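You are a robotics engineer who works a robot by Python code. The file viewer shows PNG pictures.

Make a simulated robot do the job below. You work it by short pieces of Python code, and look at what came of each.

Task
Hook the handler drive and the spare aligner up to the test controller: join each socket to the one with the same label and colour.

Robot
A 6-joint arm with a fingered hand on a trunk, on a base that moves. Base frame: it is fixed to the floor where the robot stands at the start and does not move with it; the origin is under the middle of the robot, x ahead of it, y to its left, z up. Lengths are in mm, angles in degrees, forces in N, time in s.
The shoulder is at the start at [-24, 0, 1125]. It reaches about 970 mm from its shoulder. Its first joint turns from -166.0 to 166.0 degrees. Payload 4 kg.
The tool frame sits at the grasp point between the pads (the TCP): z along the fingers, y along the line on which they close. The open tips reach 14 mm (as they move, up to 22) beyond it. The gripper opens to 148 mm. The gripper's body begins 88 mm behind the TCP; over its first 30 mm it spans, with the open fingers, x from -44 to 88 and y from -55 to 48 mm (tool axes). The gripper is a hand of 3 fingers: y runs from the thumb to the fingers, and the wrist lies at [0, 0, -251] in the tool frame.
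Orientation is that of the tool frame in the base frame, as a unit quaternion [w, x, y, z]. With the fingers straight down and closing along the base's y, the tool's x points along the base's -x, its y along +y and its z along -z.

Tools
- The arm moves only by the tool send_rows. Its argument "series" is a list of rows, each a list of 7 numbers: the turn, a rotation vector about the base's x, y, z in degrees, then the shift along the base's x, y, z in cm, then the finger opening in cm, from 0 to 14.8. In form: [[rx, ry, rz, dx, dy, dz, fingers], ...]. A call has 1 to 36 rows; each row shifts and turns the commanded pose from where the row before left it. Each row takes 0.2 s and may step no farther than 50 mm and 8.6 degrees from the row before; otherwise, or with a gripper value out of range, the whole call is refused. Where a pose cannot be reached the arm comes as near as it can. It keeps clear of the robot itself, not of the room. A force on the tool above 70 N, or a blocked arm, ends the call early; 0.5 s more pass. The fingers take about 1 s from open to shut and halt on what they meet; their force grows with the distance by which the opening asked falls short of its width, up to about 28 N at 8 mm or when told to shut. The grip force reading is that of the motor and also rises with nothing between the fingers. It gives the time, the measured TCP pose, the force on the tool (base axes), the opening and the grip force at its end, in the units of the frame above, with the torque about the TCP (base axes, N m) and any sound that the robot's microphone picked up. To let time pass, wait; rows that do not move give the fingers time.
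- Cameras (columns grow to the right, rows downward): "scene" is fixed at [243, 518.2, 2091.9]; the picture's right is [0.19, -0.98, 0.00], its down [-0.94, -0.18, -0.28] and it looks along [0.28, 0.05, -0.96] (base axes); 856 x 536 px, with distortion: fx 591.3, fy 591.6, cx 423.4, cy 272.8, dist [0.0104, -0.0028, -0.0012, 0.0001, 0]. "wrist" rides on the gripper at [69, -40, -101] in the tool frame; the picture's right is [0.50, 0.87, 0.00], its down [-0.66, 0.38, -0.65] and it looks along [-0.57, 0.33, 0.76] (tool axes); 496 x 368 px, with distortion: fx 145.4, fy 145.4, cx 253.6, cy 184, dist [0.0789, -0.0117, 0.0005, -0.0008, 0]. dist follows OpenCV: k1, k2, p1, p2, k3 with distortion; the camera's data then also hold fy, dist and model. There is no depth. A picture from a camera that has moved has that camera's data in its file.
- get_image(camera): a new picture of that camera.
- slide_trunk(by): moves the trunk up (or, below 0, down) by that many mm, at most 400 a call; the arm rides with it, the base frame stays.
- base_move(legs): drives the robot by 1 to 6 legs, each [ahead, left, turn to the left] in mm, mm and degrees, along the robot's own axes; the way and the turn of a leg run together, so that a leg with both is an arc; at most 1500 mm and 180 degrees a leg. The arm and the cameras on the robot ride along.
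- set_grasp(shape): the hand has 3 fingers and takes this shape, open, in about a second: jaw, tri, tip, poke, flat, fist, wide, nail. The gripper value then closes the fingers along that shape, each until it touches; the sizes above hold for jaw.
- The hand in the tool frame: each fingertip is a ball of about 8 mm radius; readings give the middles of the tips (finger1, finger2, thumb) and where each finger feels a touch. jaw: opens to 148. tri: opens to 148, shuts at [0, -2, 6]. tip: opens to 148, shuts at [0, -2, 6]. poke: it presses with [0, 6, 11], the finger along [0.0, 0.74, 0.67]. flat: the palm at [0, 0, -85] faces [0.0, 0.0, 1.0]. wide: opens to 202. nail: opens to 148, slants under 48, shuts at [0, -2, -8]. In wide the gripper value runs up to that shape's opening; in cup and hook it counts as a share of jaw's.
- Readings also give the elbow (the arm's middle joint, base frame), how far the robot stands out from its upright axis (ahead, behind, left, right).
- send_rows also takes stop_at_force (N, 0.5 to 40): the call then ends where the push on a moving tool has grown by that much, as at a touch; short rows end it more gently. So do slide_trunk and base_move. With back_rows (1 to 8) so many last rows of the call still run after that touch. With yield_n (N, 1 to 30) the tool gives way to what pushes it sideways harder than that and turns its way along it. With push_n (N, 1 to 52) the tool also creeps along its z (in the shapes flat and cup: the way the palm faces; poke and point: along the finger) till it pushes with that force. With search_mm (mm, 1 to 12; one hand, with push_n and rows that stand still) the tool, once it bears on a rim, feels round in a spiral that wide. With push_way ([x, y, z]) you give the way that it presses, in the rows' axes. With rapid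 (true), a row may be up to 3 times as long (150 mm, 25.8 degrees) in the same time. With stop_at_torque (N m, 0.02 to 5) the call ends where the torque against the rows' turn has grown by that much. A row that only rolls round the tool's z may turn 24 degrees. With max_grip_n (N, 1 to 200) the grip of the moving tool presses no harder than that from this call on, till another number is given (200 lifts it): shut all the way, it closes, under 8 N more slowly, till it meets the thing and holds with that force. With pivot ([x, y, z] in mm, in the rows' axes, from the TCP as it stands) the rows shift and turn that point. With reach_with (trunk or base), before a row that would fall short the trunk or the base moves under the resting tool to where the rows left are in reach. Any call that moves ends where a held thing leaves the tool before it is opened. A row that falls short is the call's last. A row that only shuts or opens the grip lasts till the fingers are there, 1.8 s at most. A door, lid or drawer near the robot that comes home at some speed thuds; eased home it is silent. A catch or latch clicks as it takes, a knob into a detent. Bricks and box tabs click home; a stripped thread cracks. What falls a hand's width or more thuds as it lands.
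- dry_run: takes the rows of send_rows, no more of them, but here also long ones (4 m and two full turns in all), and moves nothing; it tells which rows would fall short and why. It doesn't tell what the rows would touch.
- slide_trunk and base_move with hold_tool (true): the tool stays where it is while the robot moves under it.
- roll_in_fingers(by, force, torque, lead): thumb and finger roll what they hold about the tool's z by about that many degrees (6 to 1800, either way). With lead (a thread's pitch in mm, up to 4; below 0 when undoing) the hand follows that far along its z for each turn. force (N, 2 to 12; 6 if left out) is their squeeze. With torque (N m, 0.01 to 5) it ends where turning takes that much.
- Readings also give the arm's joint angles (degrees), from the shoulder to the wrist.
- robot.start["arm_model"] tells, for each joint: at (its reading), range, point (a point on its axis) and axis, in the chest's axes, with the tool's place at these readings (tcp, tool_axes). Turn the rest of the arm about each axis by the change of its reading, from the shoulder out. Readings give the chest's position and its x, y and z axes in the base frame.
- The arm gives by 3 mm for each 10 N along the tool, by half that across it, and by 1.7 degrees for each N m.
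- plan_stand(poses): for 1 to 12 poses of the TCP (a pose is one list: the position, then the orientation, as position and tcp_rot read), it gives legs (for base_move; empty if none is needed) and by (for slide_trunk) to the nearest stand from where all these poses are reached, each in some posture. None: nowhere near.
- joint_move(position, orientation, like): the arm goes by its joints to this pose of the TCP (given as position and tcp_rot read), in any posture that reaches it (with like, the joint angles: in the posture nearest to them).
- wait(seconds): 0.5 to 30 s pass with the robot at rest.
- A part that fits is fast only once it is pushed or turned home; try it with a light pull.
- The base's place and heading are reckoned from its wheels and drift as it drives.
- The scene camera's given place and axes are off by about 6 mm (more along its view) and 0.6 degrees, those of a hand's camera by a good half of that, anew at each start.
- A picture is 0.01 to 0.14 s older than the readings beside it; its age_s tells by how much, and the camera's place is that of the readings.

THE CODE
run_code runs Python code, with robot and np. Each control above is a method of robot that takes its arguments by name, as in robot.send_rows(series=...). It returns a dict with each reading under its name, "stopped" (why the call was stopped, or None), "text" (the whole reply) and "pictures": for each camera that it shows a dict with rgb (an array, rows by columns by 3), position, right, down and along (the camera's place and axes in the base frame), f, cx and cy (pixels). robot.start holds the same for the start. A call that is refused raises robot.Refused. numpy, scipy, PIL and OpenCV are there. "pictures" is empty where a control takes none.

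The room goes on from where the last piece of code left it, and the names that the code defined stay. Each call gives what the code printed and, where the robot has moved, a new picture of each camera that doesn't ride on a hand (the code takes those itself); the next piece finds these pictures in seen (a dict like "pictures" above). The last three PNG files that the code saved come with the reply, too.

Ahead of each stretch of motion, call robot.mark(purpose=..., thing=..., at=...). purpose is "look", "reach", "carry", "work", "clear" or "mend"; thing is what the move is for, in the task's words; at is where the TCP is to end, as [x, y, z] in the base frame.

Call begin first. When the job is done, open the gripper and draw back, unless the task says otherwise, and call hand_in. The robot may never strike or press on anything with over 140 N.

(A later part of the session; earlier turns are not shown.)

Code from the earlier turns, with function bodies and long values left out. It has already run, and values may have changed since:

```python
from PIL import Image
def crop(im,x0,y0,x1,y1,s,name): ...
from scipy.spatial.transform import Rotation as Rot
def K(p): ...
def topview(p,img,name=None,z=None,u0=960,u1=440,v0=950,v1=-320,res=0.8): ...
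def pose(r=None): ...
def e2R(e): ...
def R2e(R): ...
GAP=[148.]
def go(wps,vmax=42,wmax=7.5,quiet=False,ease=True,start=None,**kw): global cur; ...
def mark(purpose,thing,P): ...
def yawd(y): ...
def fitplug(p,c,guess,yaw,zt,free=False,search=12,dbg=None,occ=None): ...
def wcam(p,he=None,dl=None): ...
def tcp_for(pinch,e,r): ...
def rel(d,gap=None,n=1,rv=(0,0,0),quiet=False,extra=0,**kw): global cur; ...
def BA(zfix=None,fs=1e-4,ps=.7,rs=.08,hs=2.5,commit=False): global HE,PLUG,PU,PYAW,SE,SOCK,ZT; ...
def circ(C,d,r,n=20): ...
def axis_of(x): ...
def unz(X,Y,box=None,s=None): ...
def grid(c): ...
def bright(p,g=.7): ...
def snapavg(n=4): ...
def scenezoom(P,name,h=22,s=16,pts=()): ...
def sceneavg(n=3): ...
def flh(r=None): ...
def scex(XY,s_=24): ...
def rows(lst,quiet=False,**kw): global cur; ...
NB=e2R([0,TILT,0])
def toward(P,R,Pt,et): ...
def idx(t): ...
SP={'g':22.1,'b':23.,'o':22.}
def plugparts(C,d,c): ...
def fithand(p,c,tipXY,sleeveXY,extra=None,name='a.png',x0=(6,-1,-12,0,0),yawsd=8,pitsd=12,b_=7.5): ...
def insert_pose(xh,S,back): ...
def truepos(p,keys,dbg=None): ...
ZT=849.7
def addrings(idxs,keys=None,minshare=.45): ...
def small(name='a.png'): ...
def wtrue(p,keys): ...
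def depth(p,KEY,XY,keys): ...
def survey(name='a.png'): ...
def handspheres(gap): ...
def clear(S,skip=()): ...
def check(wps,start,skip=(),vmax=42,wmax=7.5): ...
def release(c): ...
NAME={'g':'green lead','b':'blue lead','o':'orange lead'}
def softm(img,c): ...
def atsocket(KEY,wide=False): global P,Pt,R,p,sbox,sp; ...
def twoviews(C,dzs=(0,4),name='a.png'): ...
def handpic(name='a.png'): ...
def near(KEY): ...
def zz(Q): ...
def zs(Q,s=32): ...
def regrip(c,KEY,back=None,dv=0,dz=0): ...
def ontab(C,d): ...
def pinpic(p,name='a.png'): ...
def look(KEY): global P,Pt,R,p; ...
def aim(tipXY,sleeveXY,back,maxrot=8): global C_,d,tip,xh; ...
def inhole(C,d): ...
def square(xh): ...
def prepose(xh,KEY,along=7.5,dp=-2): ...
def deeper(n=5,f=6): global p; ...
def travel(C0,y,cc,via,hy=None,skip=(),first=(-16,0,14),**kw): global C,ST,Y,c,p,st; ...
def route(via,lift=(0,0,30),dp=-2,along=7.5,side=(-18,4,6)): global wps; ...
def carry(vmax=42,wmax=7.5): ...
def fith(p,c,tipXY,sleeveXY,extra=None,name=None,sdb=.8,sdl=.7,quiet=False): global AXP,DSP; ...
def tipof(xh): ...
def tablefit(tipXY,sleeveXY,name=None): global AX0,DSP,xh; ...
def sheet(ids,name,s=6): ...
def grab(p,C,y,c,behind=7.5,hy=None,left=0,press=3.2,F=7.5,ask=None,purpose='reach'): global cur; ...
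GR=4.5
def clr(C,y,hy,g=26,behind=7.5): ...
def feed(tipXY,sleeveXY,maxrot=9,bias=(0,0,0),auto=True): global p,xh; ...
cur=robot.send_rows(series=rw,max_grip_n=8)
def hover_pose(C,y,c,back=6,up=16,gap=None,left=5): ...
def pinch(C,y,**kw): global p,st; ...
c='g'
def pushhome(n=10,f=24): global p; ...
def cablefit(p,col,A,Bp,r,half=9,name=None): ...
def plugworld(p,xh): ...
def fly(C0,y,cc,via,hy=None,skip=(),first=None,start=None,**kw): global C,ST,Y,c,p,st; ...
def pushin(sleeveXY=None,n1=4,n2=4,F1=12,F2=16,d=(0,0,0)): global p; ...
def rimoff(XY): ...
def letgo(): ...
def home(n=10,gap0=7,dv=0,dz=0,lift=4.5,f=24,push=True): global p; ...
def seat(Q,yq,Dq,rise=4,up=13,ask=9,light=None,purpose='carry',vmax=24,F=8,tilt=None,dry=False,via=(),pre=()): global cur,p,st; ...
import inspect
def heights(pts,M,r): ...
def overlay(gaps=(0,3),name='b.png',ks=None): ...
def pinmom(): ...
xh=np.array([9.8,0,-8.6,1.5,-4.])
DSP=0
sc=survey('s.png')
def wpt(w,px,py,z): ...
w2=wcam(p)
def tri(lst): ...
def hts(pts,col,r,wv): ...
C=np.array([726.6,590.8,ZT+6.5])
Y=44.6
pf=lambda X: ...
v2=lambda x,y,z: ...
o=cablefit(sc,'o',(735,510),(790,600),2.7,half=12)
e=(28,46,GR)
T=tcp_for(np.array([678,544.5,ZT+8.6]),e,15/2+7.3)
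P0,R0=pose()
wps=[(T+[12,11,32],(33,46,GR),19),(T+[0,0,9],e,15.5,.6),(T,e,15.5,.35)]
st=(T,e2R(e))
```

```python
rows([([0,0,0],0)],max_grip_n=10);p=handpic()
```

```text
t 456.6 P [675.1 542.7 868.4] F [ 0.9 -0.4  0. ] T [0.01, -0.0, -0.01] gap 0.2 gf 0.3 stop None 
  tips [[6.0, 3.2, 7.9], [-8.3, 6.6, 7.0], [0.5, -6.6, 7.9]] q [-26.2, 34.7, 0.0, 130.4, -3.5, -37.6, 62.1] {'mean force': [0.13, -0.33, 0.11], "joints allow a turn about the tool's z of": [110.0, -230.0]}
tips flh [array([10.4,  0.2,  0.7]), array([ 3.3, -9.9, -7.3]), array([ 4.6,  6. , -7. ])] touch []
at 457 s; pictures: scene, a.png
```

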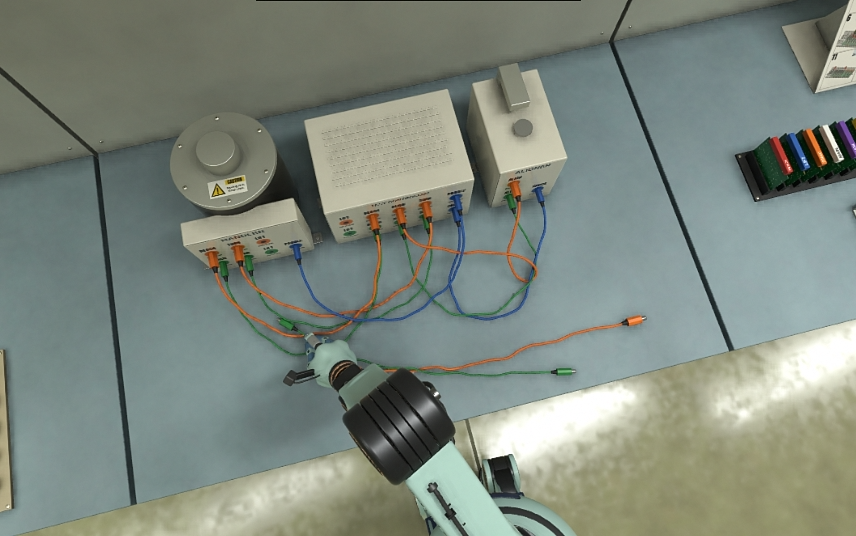

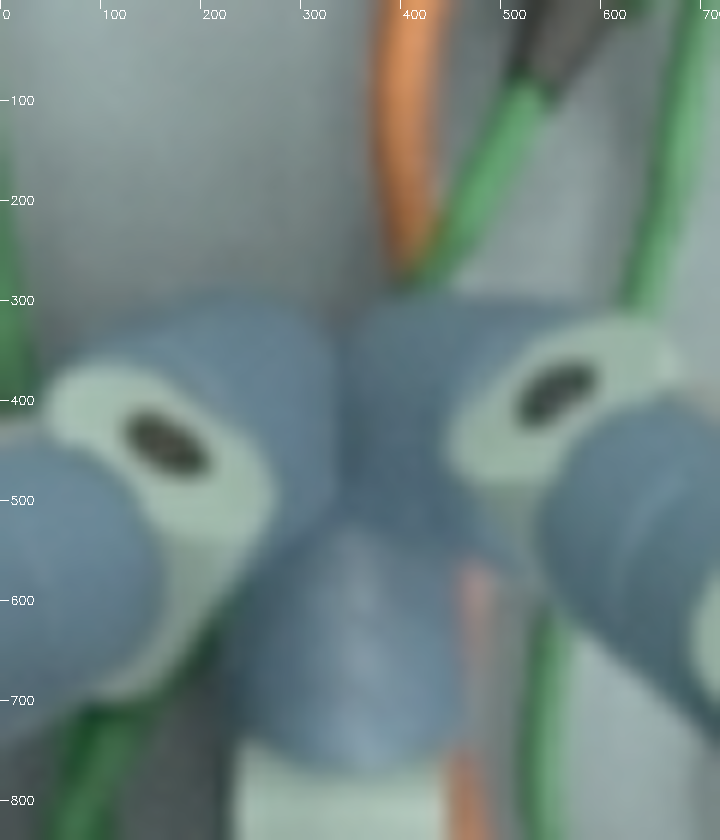

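```python
rows([([.5,0,0],14),([.5,0,-2.2],14),([0,0,-1],8),([0,0,-1.3],0),([0,0,0],0)],max_grip_n=10);p=handpic()
```

```text
t 460.1 P [680.3 543.8 864. ] F [-1.   0.8  3.3] T [0.03, 0.02, -0.01] gap 9.9 gf 10.0 stop None 
  tips [[5.1, 4.0, 2.4], [-6.7, 5.4, 2.3], [-0.2, -9.1, 4.1]] q [-26.1, 35.6, 0.0, 129.8, -3.7, -37.9, 62.2] {'touch': [None, None, [-5.4, -9.4, 13.5]], "joints allow a turn about the tool's z of": [110.0, -230.0]}
tips flh [array([ 5.8, -0.9,  3.7]), array([-0. , -8. , -3.9]), array([ 0.4,  7.8, -6.2])] touch [None, None, array([  5.1,   5.4, -15.6])]
at 460 s; pictures: scene, a.png
```

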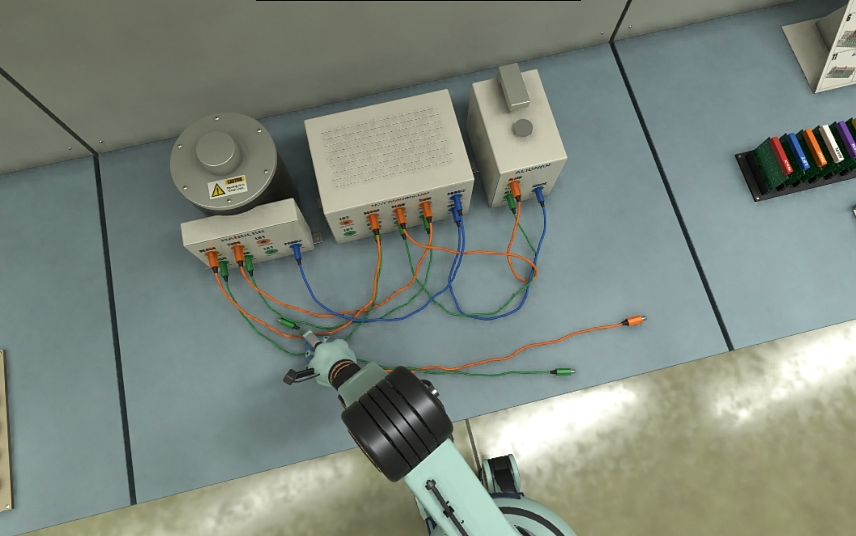

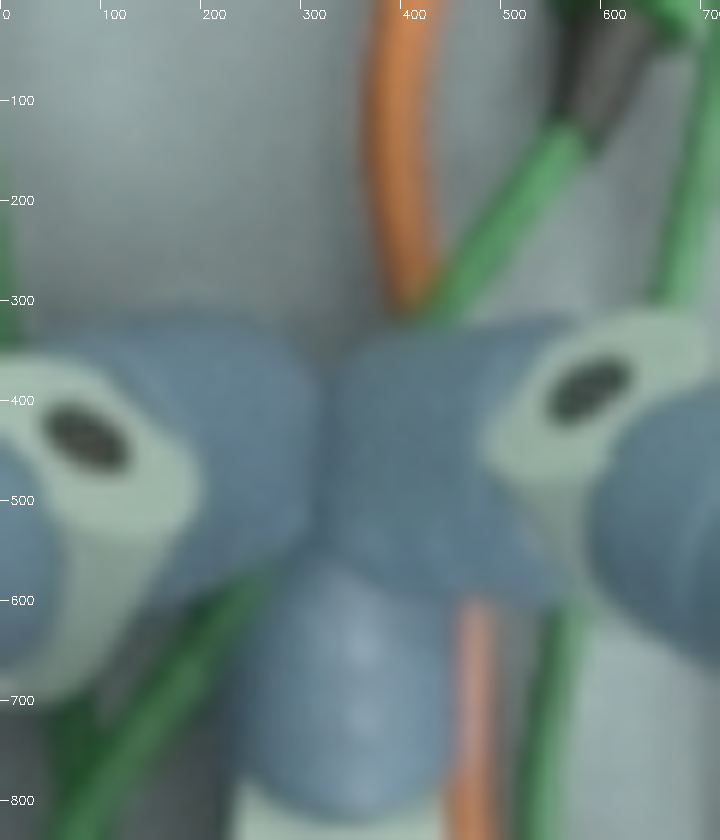

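```python
p=snapavg();w3=wcam(p);crop(p['rgb'],170,40,350,240,5,'w.png');sc=sceneavg()
topview(sc,sc['rgb'],'s.png',z=ZT+5,u0=830,u1=560,v0=720,v1=400,res=.3);
d=[];print(fitplug(sc,'g',(730,587),40,ZT,search=6,dbg=d));print(fitplug(w3,'g',(730,587),40,ZT,search=6,dbg=d));Image.fromarray(np.hstack(d)).save('b.png')
```

```text
(array([735.3, 585.5, 856.2]), np.float64(54.813854867419245), array([], dtype=float64), np.float64(0.2617690447038669))
(array([733.3, 587.1, 856.2]), np.float64(52.69828368821697), array([], dtype=float64), np.float64(0.3586650099188988))
at 460 s; pictures: w.png, s.png, b.png
```

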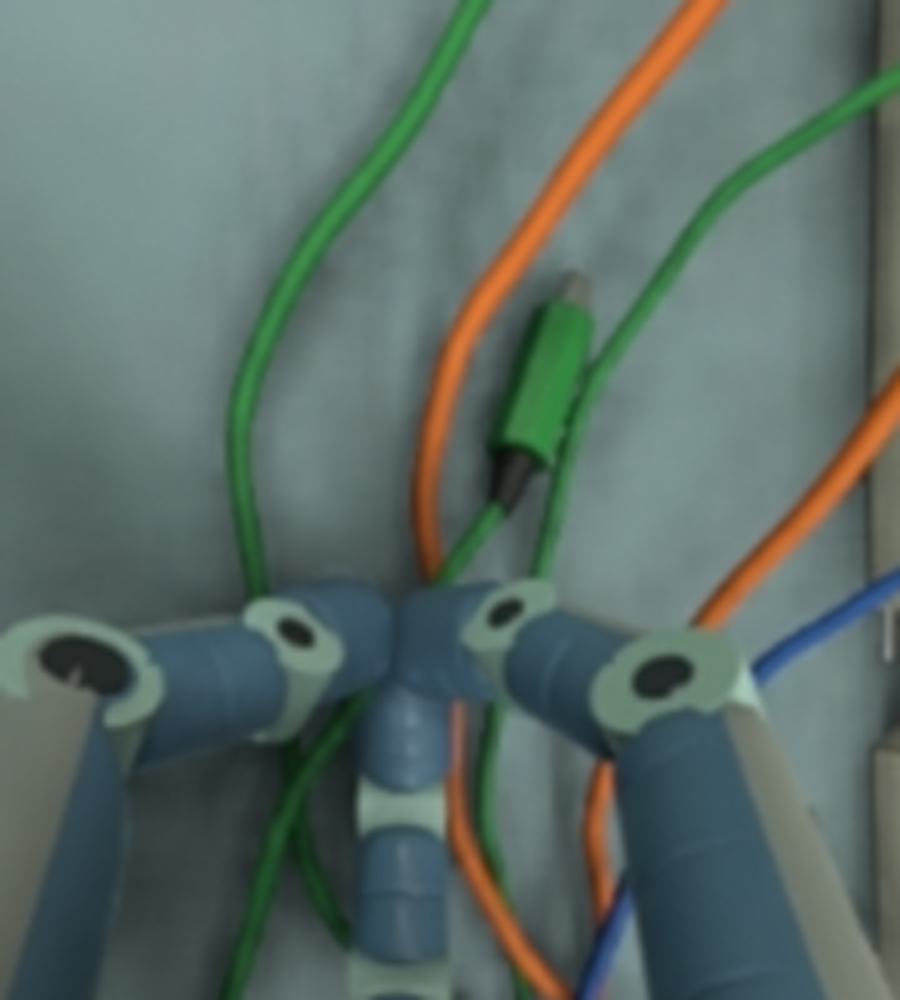

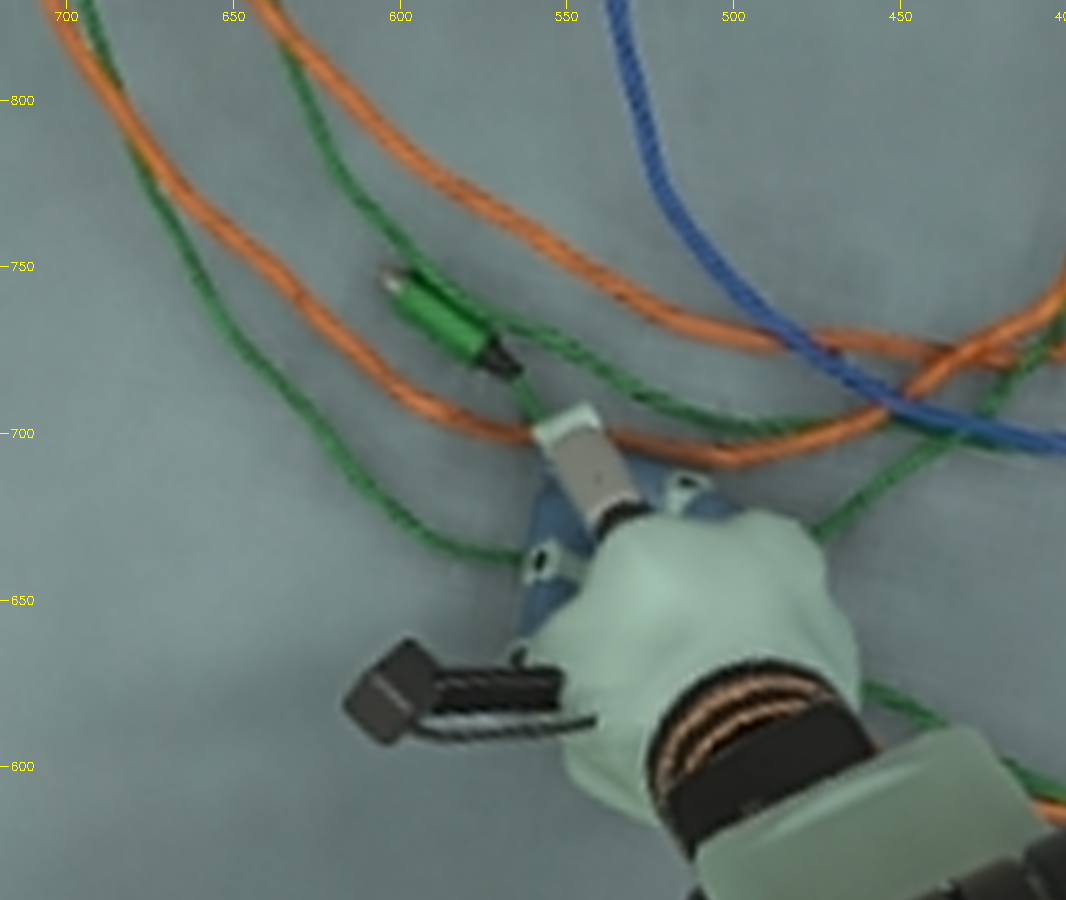

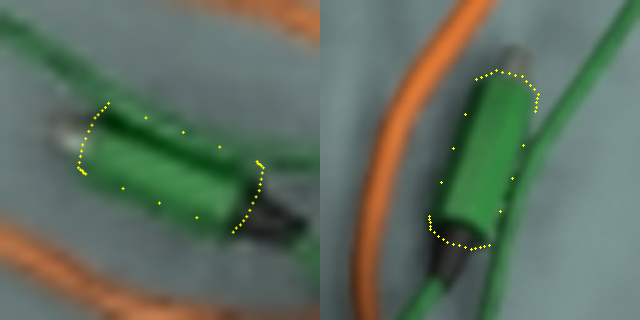

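```python
cc_,rr_=handspheres(15)
for tl in (45,35,30,25):
  for ro in (0,4.5):
    e=(0,tl,ro);T=tcp_for(np.array([0,0,8.]),e,15/2+7.3);W=cc_@e2R(e).T+T;k=W[:,2]-rr_<16
    print(tl,ro,T.round(1),np.c_[W[k],W[k,2]-rr_[k]].round(0).tolist())
```

```text
45 0 [ 0.8 -0.  17.7] [[15.0, -0.0, 24.0, 15.0], [-0.0, -13.0, 8.0, -1.0], [-13.0, -27.0, 10.0, 1.0], [-27.0, -34.0, 18.0, 9.0], [-41.0, -42.0, 25.0, 14.0], [-0.0, 13.0, 8.0, -1.0], [-13.0, 27.0, 10.0, 1.0], [-27.0, 34.0, 18.0, 9.0], [-41.0, 42.0, 25.0, 14.0]]
45 4.5 [ 0.8 -0.8 17.7] [[15.0, -1.0, 24.0, 15.0], [-0.0, -13.0, 7.0, -2.0], [-13.0, -27.0, 8.0, -1.0], [-27.0, -35.0, 15.0, 6.0], [-41.0, -43.0, 22.0, 11.0], [-0.0, 13.0, 9.0, 0.0], [-13.0, 26.0, 12.0, 3.0], [-27.0, 33.0, 20.0, 11.0]]
35 0 [ 2.4 -0.  17.4] [[18.0, -0.0, 21.0, 12.0], [-0.0, -13.0, 8.0, -1.0], [-13.0, -27.0, 12.0, 3.0], [-25.0, -34.0, 22.0, 13.0], [-0.0, 13.0, 8.0, -1.0], [-13.0, 27.0, 12.0, 3.0], [-25.0, 34.0, 22.0, 13.0]]
35 4.5 [ 2.4 -0.7 17.4] [[18.0, -1.0, 21.0, 12.0], [-0.0, -13.0, 7.0, -2.0], [-13.0, -27.0, 10.0, 1.0], [-25.0, -35.0, 20.0, 11.0], [-0.0, 13.0, 9.0, 0.0], [-13.0, 26.0, 14.0, 5.0], [-25.0, 33.0, 25.0, 16.0]]
30 0 [ 3.3 -0.  17.2] [[19.0, -0.0, 19.0, 10.0], [-0.0, -13.0, 8.0, -1.0], [-12.0, -27.0, 13.0, 4.0], [-24.0, -34.0, 24.0, 15.0], [-0.0, 13.0, 8.0, -1.0], [-12.0, 27.0, 13.0, 4.0], [-24.0, 34.0, 24.0, 15.0]]
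30 4.5 [ 3.3 -0.7 17.1] [[19.0, -1.0, 19.0, 10.0], [-0.0, -13.0, 7.0, -2.0], [-12.0, -27.0, 11.0, 2.0], [-24.0, -35.0, 22.0, 13.0], [-0.0, 13.0, 9.0, 0.0], [-12.0, 26.0, 15.0, 6.0]]
25 0 [ 4.  -0.  16.8] [[20.0, -0.0, 18.0, 9.0], [-0.0, -13.0, 8.0, -1.0], [-12.0, -27.0, 14.0, 5.0], [-0.0, 13.0, 8.0, -1.0], [-12.0, 27.0, 14.0, 5.0]]
25 4.5 [ 4.  -0.7 16.8] [[20.0, -1.0, 18.0, 9.0], [-0.0, -13.0, 7.0, -2.0], [-12.0, -27.0, 12.0, 3.0], [-22.0, -36.0, 24.0, 15.0], [-0.0, 13.0, 9.0, 0.0], [-12.0, 26.0, 16.0, 7.0]]
at 460 s; pictures: none, as the robot has not moved
```

```python
GT=32;C=np.array([733.5,587,ZT+6.5]);Y=53
Ph,eh,gh=hover_pose(C,Y,'g',back=3,up=24,left=-2,gap=25);P0,R0=pose();GAP[0]=8
wps=[(P0+[2,1,22],(31,44,GR),16),(Ph,eh,gh,.6)]
print(Ph);j,cl=check(wps,(P0,R0));mark('mend',NAME['g'],Ph)
if j[0]<26:
    go(wps,30,7.5,start=(P0,R0));p=snapavg();crop(p['rgb'],170,80,350,260,5,'w.png');w4=wcam(p)
```

```text
[732.2 580.6 893.2]
8 rows; joint step,err,min q5,q 20.0 0.0 16.0 [ -21.   35.  105. -111.  -18.  145.] {'panel': 122, 'table': 6, 'plugs': 73}
t 462.2 P [733.1 579.8 893.1] F [-0.4 -0.1  0. ] T [-0.0, -0.01, -0.02] gap 23.3 gf 0.2 stop None 
  tips [[17.0, 9.2, 5.8], [-17.3, 9.7, 5.6], [0.0, -20.1, 5.4]] q [-21.3, 35.2, 0.0, 105.5, -109.5, -17.8, 143.5] {"joints allow a turn about the tool's z of": [30.0, -310.0]}
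at 462 s; pictures: scene, w.png
```

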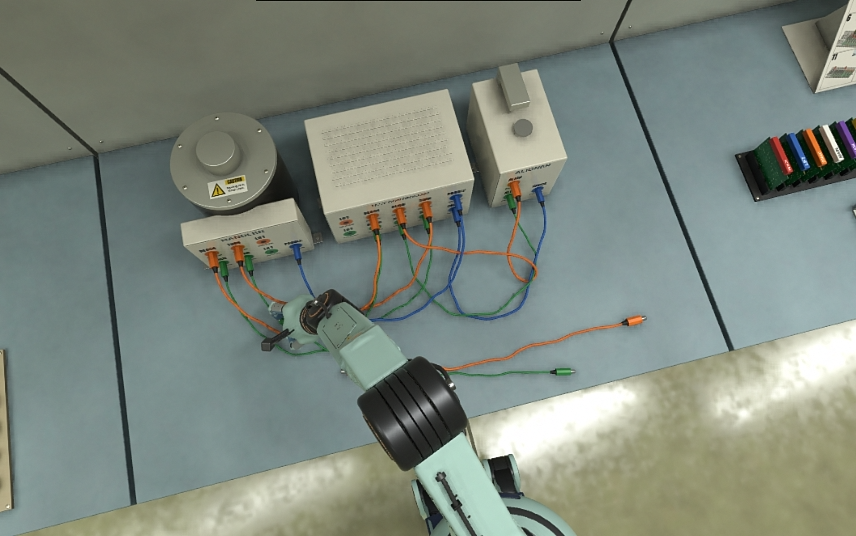

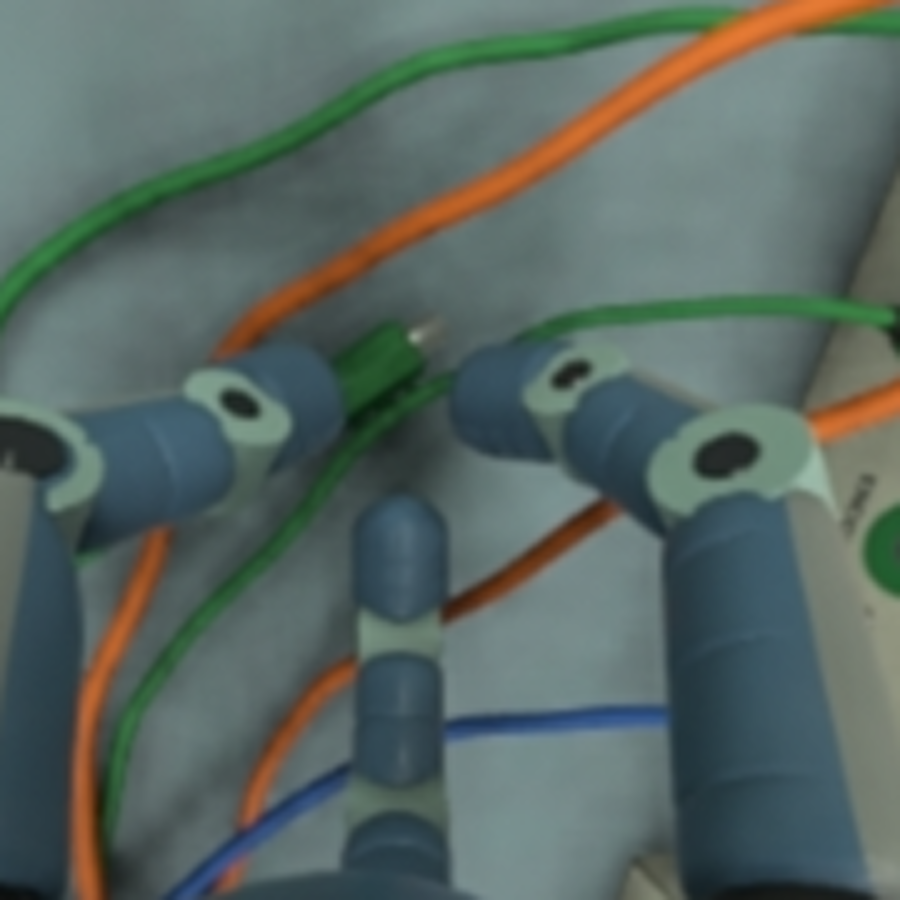

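```python
v4=lambda x,y,z:wpt(w4,170+x/5-.5,80+y/5-.5,ZT+z)
v3=lambda x,y,z:wpt(w3,170+x/5-.5,40+y/5-.5,ZT+z)
print('pin',v4(440,327,6.5),'front',v4(410,345,6.5),'body',v4(375,372,6.5),v4(345,392,6.5))
print('before: pin',v3(577,278,6.5),'sleeve end',v3(505,507,6.5),tri([(w3,170+577/5-.5,40+278/5-.5),(w4,170+440/5-.5,80+327/5-.5)]))
a=v4(440,327,6.5);b=v4(345,392,6.5);Y=np.degrees(np.arctan2(*(a-b)[[1,0]]));C=a-yawd(Y)*24.5;print(C,Y)
print('TURN green',[pf(v4(x,y,2)) for x,y in [(440,385),(400,405),(360,440),(320,490),(280,545),(220,600)]])
for z in (10,15,20): print('orange',z,[pf(v4(x,y,z)) for x,y in [(400,235),(300,292),(232,345),(160,540),(135,600)]])
```

```text
pin [751.4 606.8 856.2] front [745.2 601.1 856.2] body [738.6 593.3 856.2] [732.8 587.4 856.2]
before: pin [746.9 606.7 856.2] sleeve end [718.  566.  856.2] (array([754.1, 607.8,   0.6]), [np.float64(0.7), np.float64(0.7)])
[734.4 589.1 856.2] 46.13120596867002
TURN green [[20.0, -13.0, 2.0], [9.0, -12.0, 2.0], [-4.0, -13.0, 2.0], [-18.0, -18.0, 2.0], [-33.0, -23.0, 2.0], [-52.0, -26.0, 2.0]]
orange 10 [[24.0, 22.0, 10.0], [-1.0, 23.0, 10.0], [-18.0, 22.0, 10.0], [-52.0, -3.0, 10.0], [-64.0, -11.0, 10.0]]
orange 15 [[22.0, 23.0, 15.0], [-2.0, 24.0, 15.0], [-19.0, 23.0, 15.0], [-52.0, -1.0, 15.0], [-63.0, -9.0, 15.0]]
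orange 20 [[20.0, 24.0, 20.0], [-3.0, 25.0, 20.0], [-19.0, 24.0, 20.0], [-51.0, 1.0, 20.0], [-62.0, -7.0, 20.0]]
at 462 s; pictures: none, as the robot has not moved
```

```python
GAP[0]=29.5;C[2]=ZT+6.5
pinch(C,46.5,hy=48,ask=15,press=3.4,F=8,behind=6.5,left=-2,purpose='mend')
```

```text
t 464.2 P [733.  585.6 867.8] F [-1.2 -2.1  8.9] T [0.06, -0.04, 0.0] gap 18.3 gf 5.6 stop None 
  tips [[12.9, 8.7, 5.0], [-12.8, 8.5, 4.6], [0.3, -16.4, 5.5]] q [-22.6, 38.2, 0.0, 105.7, -94.8, -14.4, 134.0] {'touch': [[11.1, 5.3, 13.5], [-13.4, 4.5, 14.1], [-3.4, -11.1, 7.1]], "joints allow a turn about the tool's z of": [40.0, -310.0]}
tips flh [array([13.3, -1.1,  9.4]), array([ -0.4, -13.8,  -8.2]), array([-0.4, 14.4, -9.7])] touch [array([18.2,  1. ,  1.7]), array([  5.6, -10.6, -16. ]), array([  0.6,   7.9, -11.1])]
at 464 s; pictures: scene, a.png
```

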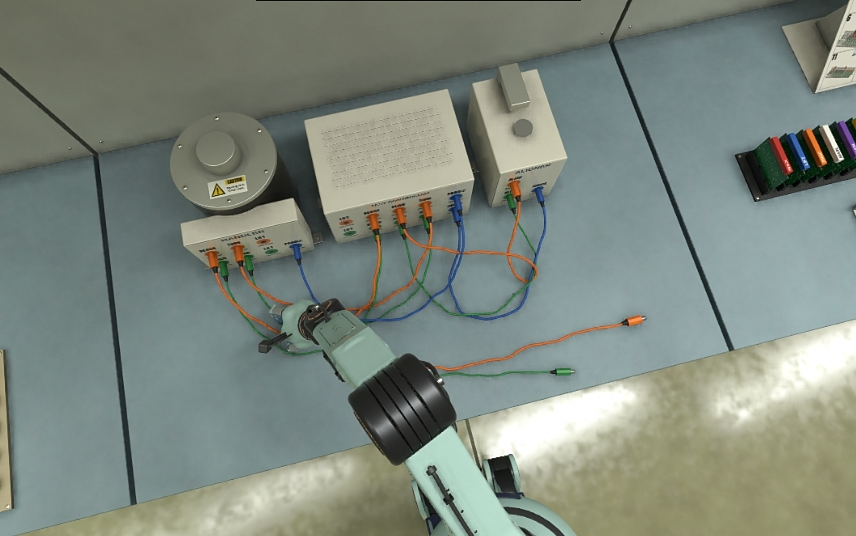

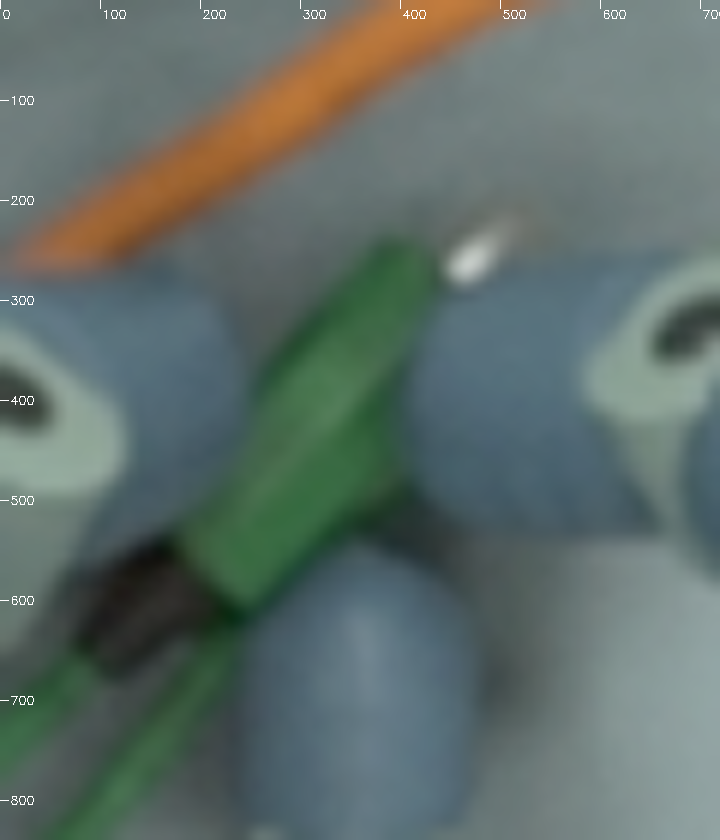

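```python
SPk=SP['g'];tablefit((512,220),(92,660),'b.png');print(plugworld(p,xh),SP['g'],SPk)
for w_ in (w3,w4,sc): print(cablefit(w_,'g',(663,568),(685,608),2,half=10).round(1).tolist())
print(st[0],R2e(st[1]),pose()[0],R2e(pose()[1]))
```

```text
centre [ 9.1  2.1 -8.5] yaw,pitch [ 5.5 20.2] dSP 0.6 nose [30.7  4.1 -0.5] axis at pinch [  1.2 -11.7] from rear 6.2 res [-0.1  0.1  0.2 -0.   0.9 -0.6  0.5  1.4  0.5  0.1 -0.1]
(array([734.2, 591.2, 855.5]), array([ 0.6,  0.8, -0. ])) 23.122454099447992 24.836044742172987
[[662.8, 568.1, 4.5], [663.6, 573.4, 4.6], [664.1, 578.8, 4.3], [665.3, 583.8, 3.9], [666.9, 588.7, 4.1], [669.4, 593.0, 4.3], [672.4, 597.1, 4.2], [675.6, 601.0, 4.3], [679.0, 604.8, 4.5], [682.6, 608.6, 4.4]]
[[664.9, 572.7, 4.1], [665.5, 578.0, 4.2], [666.4, 583.2, 4.0], [668.0, 588.1, 3.9], [670.2, 592.6, 4.0], [673.0, 596.7, 4.1], [676.1, 600.7, 4.2], [679.3, 604.7, 4.2], [682.9, 608.4, 4.3]]
[[663.4, 567.8, 4.3], [663.9, 573.2, 4.0], [664.7, 578.5, 4.0], [665.9, 583.5, 4.1], [667.6, 588.3, 3.6], [670.0, 592.7, 3.9], [673.1, 596.7, 3.9], [676.1, 600.7, 4.1], [679.5, 604.6, 3.9], [682.8, 608.5, 4.4]]
[734.1 584.9 864.1] [48.  32.   4.5] [733.  585.6 867.8] [48.  32.3  4.8]
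at 464 s; pictures: b.png
```

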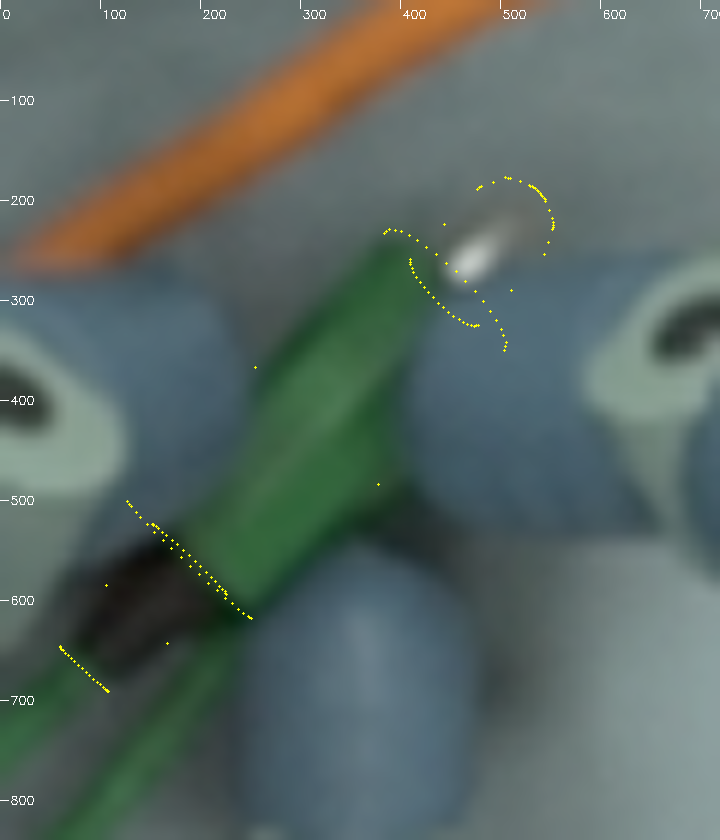

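```python
SP['g']=SPk
rows([([0,0,1.2],9),([0,0,.6],9)],max_grip_n=8);st=(st[0]+[0,0,1.8],st[1]);p=handpic()
```

```text
t 464.7 P [732.6 585.8 867.9] F [ 0.4 -1.6  4.7] T [0.06, -0.05, -0.02] gap 18.1 gf 5.0 stop None 
  tips [[12.0, 6.9, 3.7], [-12.8, 8.5, 4.6], [-0.1, -16.5, 6.1]] q [-22.7, 38.1, 0.0, 105.8, -94.9, -14.2, 134.2] {'touch': [[10.6, 5.8, 13.1], [-14.2, 5.1, 15.5], [-3.2, -11.0, 6.1]], "joints allow a turn about the tool's z of": [40.0, -310.0]}
tips flh [array([11.3,  0. ,  8.8]), array([ -0.4, -13.8,  -8.2]), array([ -0.1,  14.2, -10.3])] touch [array([17.7,  0.3,  1.8]), array([  6.5, -11.5, -17.1]), array([ -0.1,   7.9, -10.3])]
at 465 s; pictures: scene, a.png
```

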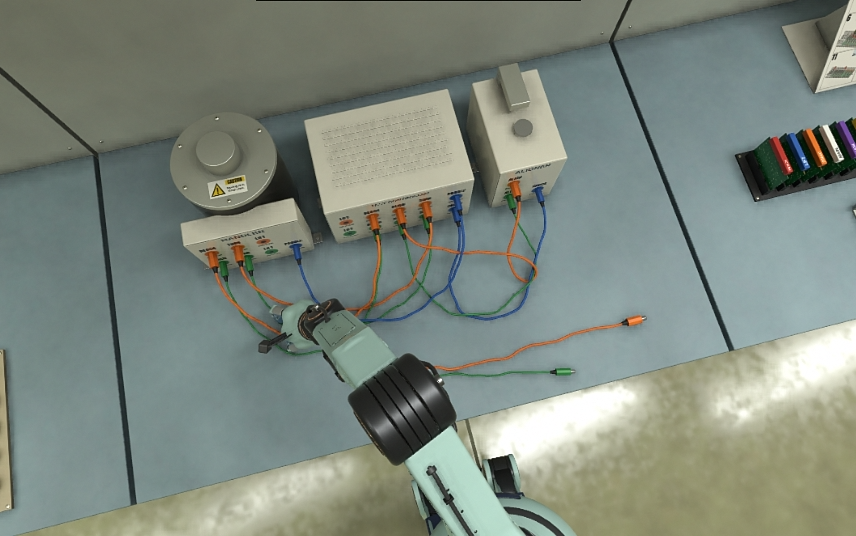

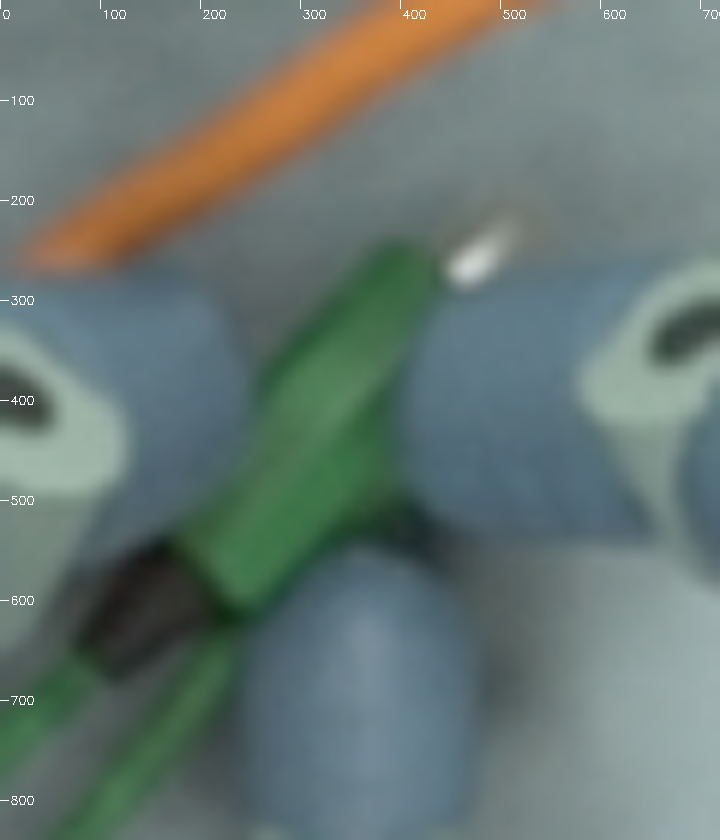

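```python
rows([([0,0,1.2],9),([0,0,.6],9),([0,0,0],9)],max_grip_n=8);st=(st[0]+[0,0,1.8],st[1]);p=handpic()
```

```text
t 465.5 P [732.1 584.7 868.4] F [0.4 0.1 2.3] T [0.0, -0.07, 0.01] gap 17.2 gf 5.2 stop None 
  tips [[11.3, 7.2, 4.7], [-12.9, 9.6, 6.3], [-0.1, -16.5, 6.1]] q [-22.8, 37.9, 0.0, 105.8, -96.0, -14.3, 135.3] {'touch': [[8.6, 4.6, 12.8], None, [-3.3, -9.9, 5.9]], "joints allow a turn about the tool's z of": [40.0, -310.0]}
tips flh [array([11.8, -0.6,  7.9]), array([  1.2, -14.8,  -8.9]), array([ -0.1,  14.2, -10.3])] touch [array([16.1,  0.3,  0.1]), None, array([ 0. ,  6.9, -9.8])]
at 466 s; pictures: scene, a.png
```

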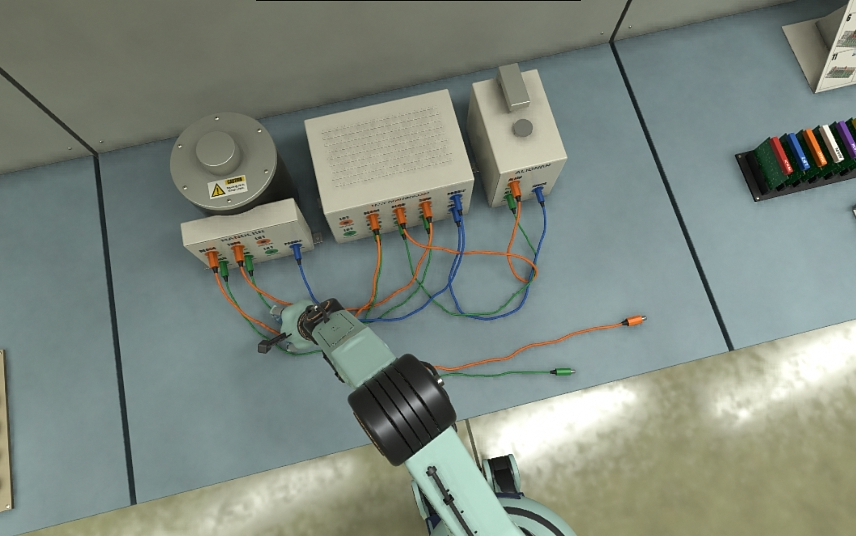

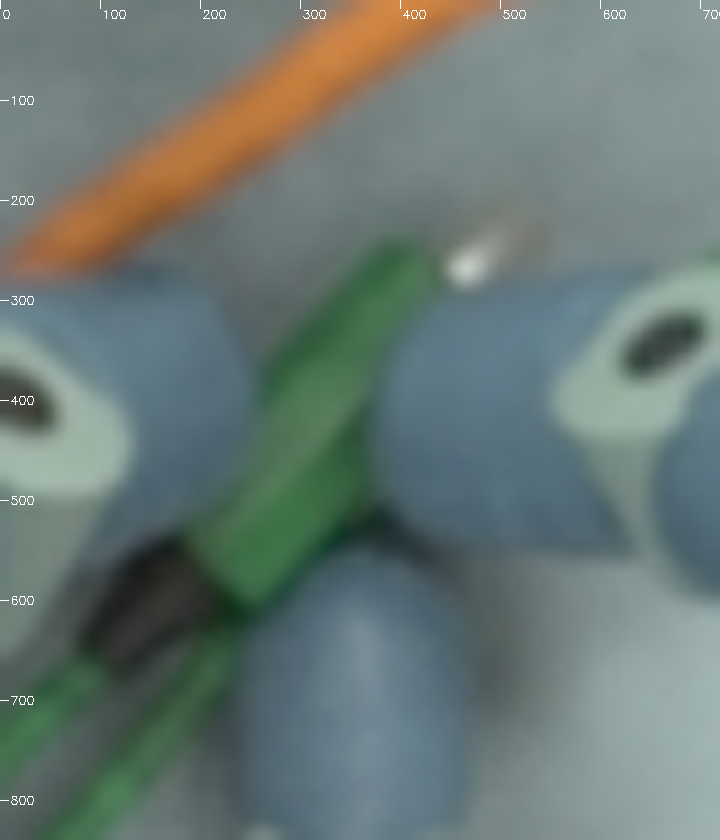

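```python
rows([([0,0,0],20.5),([0,0,-.5],20.5),([0,0,0],9),([0,0,0],9)],max_grip_n=8);st=(st[0]+[0,0,-.5],st[1]);p=handpic()
```

```text
t 467.7 P [732.7 586.7 869.7] F [ 0.3 -0.3  6.7] T [0.12, -0.12, 0.0] gap 13.6 gf 7.6 stop None 
  tips [[10.5, 5.5, 5.1], [-11.0, 8.4, 5.8], [-0.7, -14.9, 5.5]] q [-22.8, 37.8, 0.0, 105.8, -95.6, -14.3, 134.8] {'mean force': [-0.27, -0.09, 5.23], 'touch': [[6.8, 5.3, 13.6], [-9.0, 3.0, 5.7], [-3.1, -10.1, 6.3]], "joints allow a turn about the tool's z of": [40.0, -310.0]}
tips flh [array([11.2,  0.5,  6.4]), array([  1.4, -12.8,  -7.7]), array([-0.5, 12.6, -9.7])] touch [array([16. , -1.2, -1.4]), array([ 0.8, -7.1, -8.5]), array([  0.4,   7.2, -10. ])]
at 468 s; pictures: scene, a.png
```

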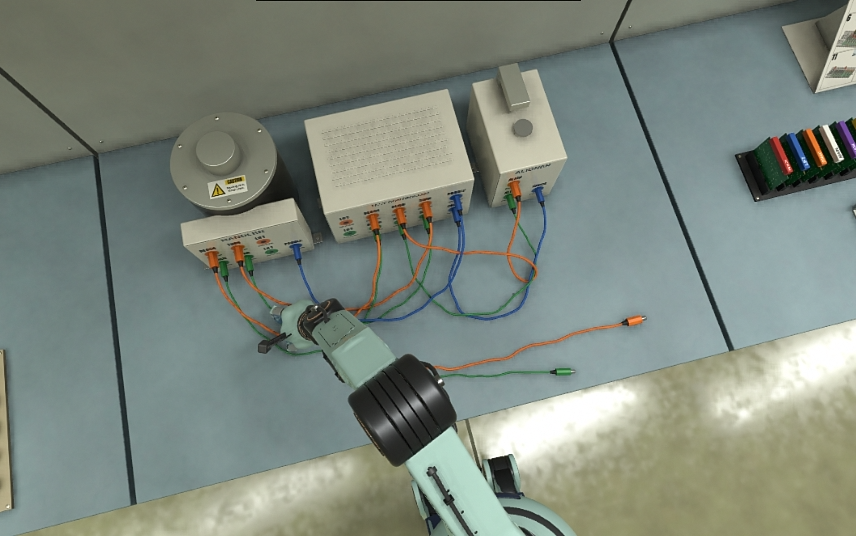

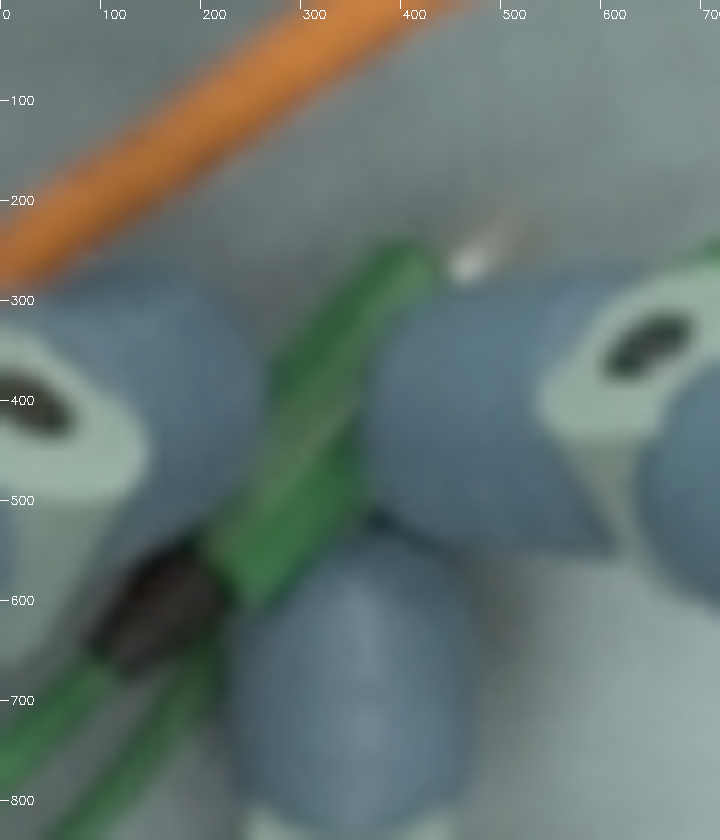

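```python
def fitlat(tipXY,sleeveXY,lat,name=None):
    out=[]
    for h in (-8,-10,-12):
        globals()['AX0']=np.array([lat,h]);x=fith(p,c,tipXY,sleeveXY,sdb=.5,sdl=2,quiet=True)
        Cw,dw=plugworld(p,x);print(h,'axis at pinch',AXP,'from rear',(15.3-x[0]).round(1),'yaw,pitch',x[3:5],'dSP',round(DSP,1),'centre height',round(Cw[2]-ZT,1),'world pitch',round(np.degrees(np.arcsin(dw[2])),1))
fitlat((517,222),(108,660),-.1)
print(cur['fingertips'],[NB@np.array(t) for t in robot.get_image(camera='wrist').get('fingertips',[])])
```

```text
-8 axis at pinch [ 1.4 -8.9] from rear 6.2 yaw,pitch [-0.1  8.9] dSP 0.4 centre height 10.1 world pitch -11.7
-10 axis at pinch [  0.8 -10.5] from rear 5.6 yaw,pitch [ 0.5 10.2] dSP 0.5 centre height 8.7 world pitch -10.4
-12 axis at pinch [  0.1 -12.1] from rear 5.0 yaw,pitch [ 1.  11.5] dSP 0.6 centre height 7.2 world pitch -9.1
[[10.5, 5.5, 5.1], [-11.0, 8.4, 5.8], [-0.7, -14.9, 5.5]] []
at 468 s; pictures: none, as the robot has not moved
```

```python
AX0=np.array([-.1,-12]);xh=fith(p,c,(517,222),(108,660),sdb=.6,sdl=2);DSP=0
p=snapavg();w5=wcam(p);crop(p['rgb'],170,100,330,260,6,'w.png')
Cw,dw=plugworld(p,xh);C=Cw;Y=np.degrees(np.arctan2(dw[1],dw[0]));print(C,Y)
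va=lambda x,y,z:wpt(w5,*unz(x,y),ZT+z)
print([pf(va(x,y,2)) for x,y in [(212,652),(130,748),(40,830),(715,247)]])
print('earlier',[pf(v4(x,y,2)) for x,y in [(540,330),(440,385),(400,405),(360,440),(320,490),(280,545)]])
```

```text
centre [ 10.3   0.3 -10.1] yaw,pitch [ 1.  11.5] dSP 0.6 nose [35.3  0.7 -5. ] axis at pinch [  0.1 -12.1] from rear 5.0 res [ 0.   0.1  0.2  0.1  0.4 -0.2  0.1  0.8  0.3]
[735.4 591.4 856.8] 49.62733205636947
[[-19.0, -10.0, 2.0], [-30.0, -11.0, 2.0], [-40.0, -11.0, 2.0], [40.0, -16.0, 2.0]]
earlier [[46.0, -20.0, 2.0], [17.0, -15.0, 2.0], [6.0, -13.0, 2.0], [-7.0, -14.0, 2.0], [-22.0, -17.0, 2.0], [-37.0, -22.0, 2.0]]
at 468 s; pictures: w.png
```

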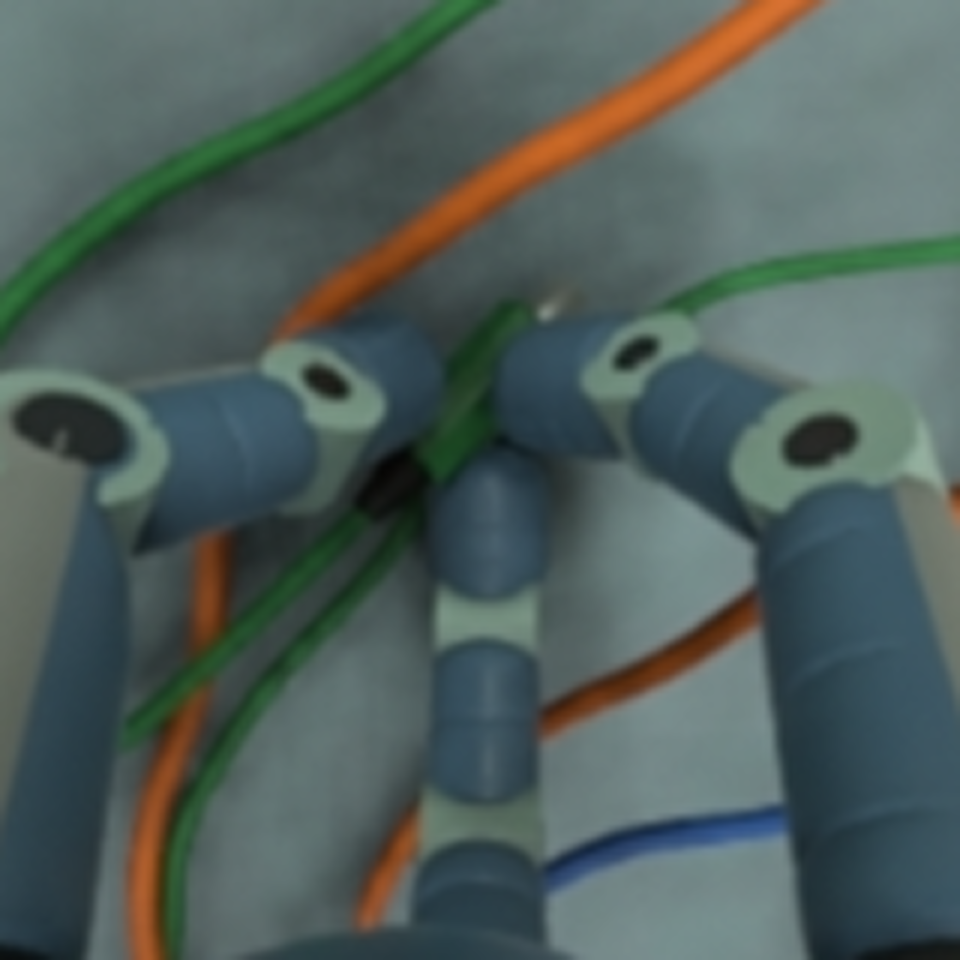

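```python
mark('mend',NAME['g'],st[0]+[2,3,0])
e=(52,39,GR);pin=np.array([C[0],C[1],ZT+8.4])-yawd(Y)*5.8;T=tcp_for(pin,e,15/2+7.3);T[2]-=1.3;print(T,st[0])
rv=Rot.from_matrix(e2R(e)@st[1].T).as_rotvec(degrees=True);d_=T-st[0]
rows([([0,0,0],24),(np.r_[d_[:2]*.5,2.5],24,rv/2),(np.r_[d_[:2]*.5,0],24,rv/2),([0,0,d_[2]-2.5],24),([0,0,0],15),([0,0,0],15)],max_grip_n=8);st=(T,e2R(e));p=handpic()
```

```text
[733.3 587.9 866.3] [734.1 584.9 867.2]
t 471.1 P [731.7 587.9 867.5] F [-1.8 -0.8  4.1] T [0.05, -0.03, -0.02] gap 19.0 gf 8.0 stop None 
  tips [[10.0, 5.8, 3.2], [-11.0, 8.7, 4.4], [0.7, -15.7, 4.9]] q [-20.7, 39.0, 0.0, 108.8, -70.5, -21.7, 104.8] {'mean force': [-1.08, -0.99, 4.77], 'touch': [[7.1, 5.1, 11.8], [-8.9, 3.5, 4.5], [-2.9, -10.5, 5.2]], "joints allow a turn about the tool's z of": [70.0, -270.0]}
tips flh [array([ 9.5, -0. ,  7.3]), array([  0.4, -13. ,  -6.8]), array([-0.4, 13.9, -8.7])] touch [array([14.7, -0.9, -0.2]), array([ 0. , -7.5, -7.5]), array([-0.5,  7.6, -9.3])]
at 471 s; pictures: scene, a.png
```

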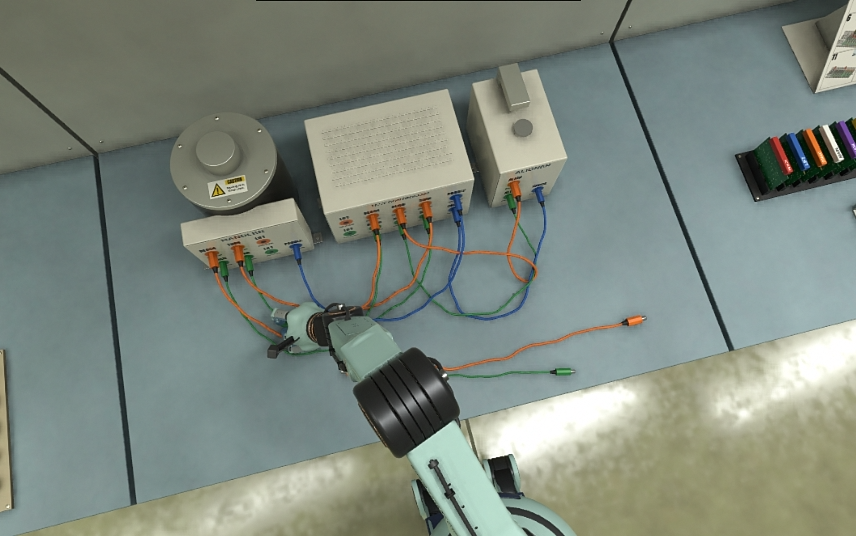

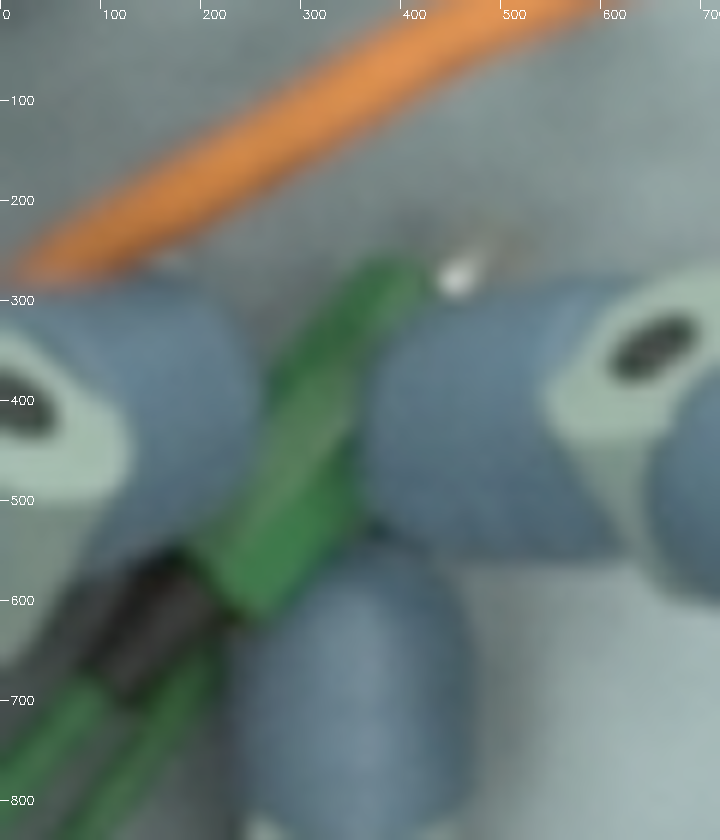

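```python
fitlat((503,232),(100,688),.4)
AX0=np.array([.4,-10.8]);xh=fith(p,c,(503,232),(100,688),sdb=.7,sdl=2,name='b.png');DSP=0
w5=wcam(p);Cw,dw=plugworld(p,xh);C=Cw;Y=np.degrees(np.arctan2(dw[1],dw[0]));print(C,Y)
va=lambda x,y,z:wpt(w5,*unz(x,y),ZT+z)
print([pf(va(x,y,2)) for x,y in [(205,660),(150,740),(85,830)]])
```

```text
-8 axis at pinch [ 1.3 -8.5] from rear 8.2 yaw,pitch [1.3 8.8] dSP 0.5 centre height 9.1 world pitch -4.9
-10 axis at pinch [  0.6 -10.1] from rear 7.6 yaw,pitch [ 1.9 10.1] dSP 0.6 centre height 7.7 world pitch -3.6
-12 axis at pinch [ -0.  -11.7] from rear 7.1 yaw,pitch [ 2.5 11.4] dSP 0.8 centre height 6.2 world pitch -2.2
centre [ 7.9  0.6 -9.3] yaw,pitch [ 2.1 10.6] dSP 0.7 nose [32.9  1.6 -4.6] axis at pinch [  0.4 -10.7] from rear 7.4 res [-0.1  0.   0.  -0.1 -0.1  0.1  0.2  0.8  0.3]
[733.8 593.9 856.7] 54.491889139539374
[[-18.0, -8.0, 2.0], [-26.0, -10.0, 2.0], [-35.0, -11.0, 2.0]]
at 471 s; pictures: b.png
```

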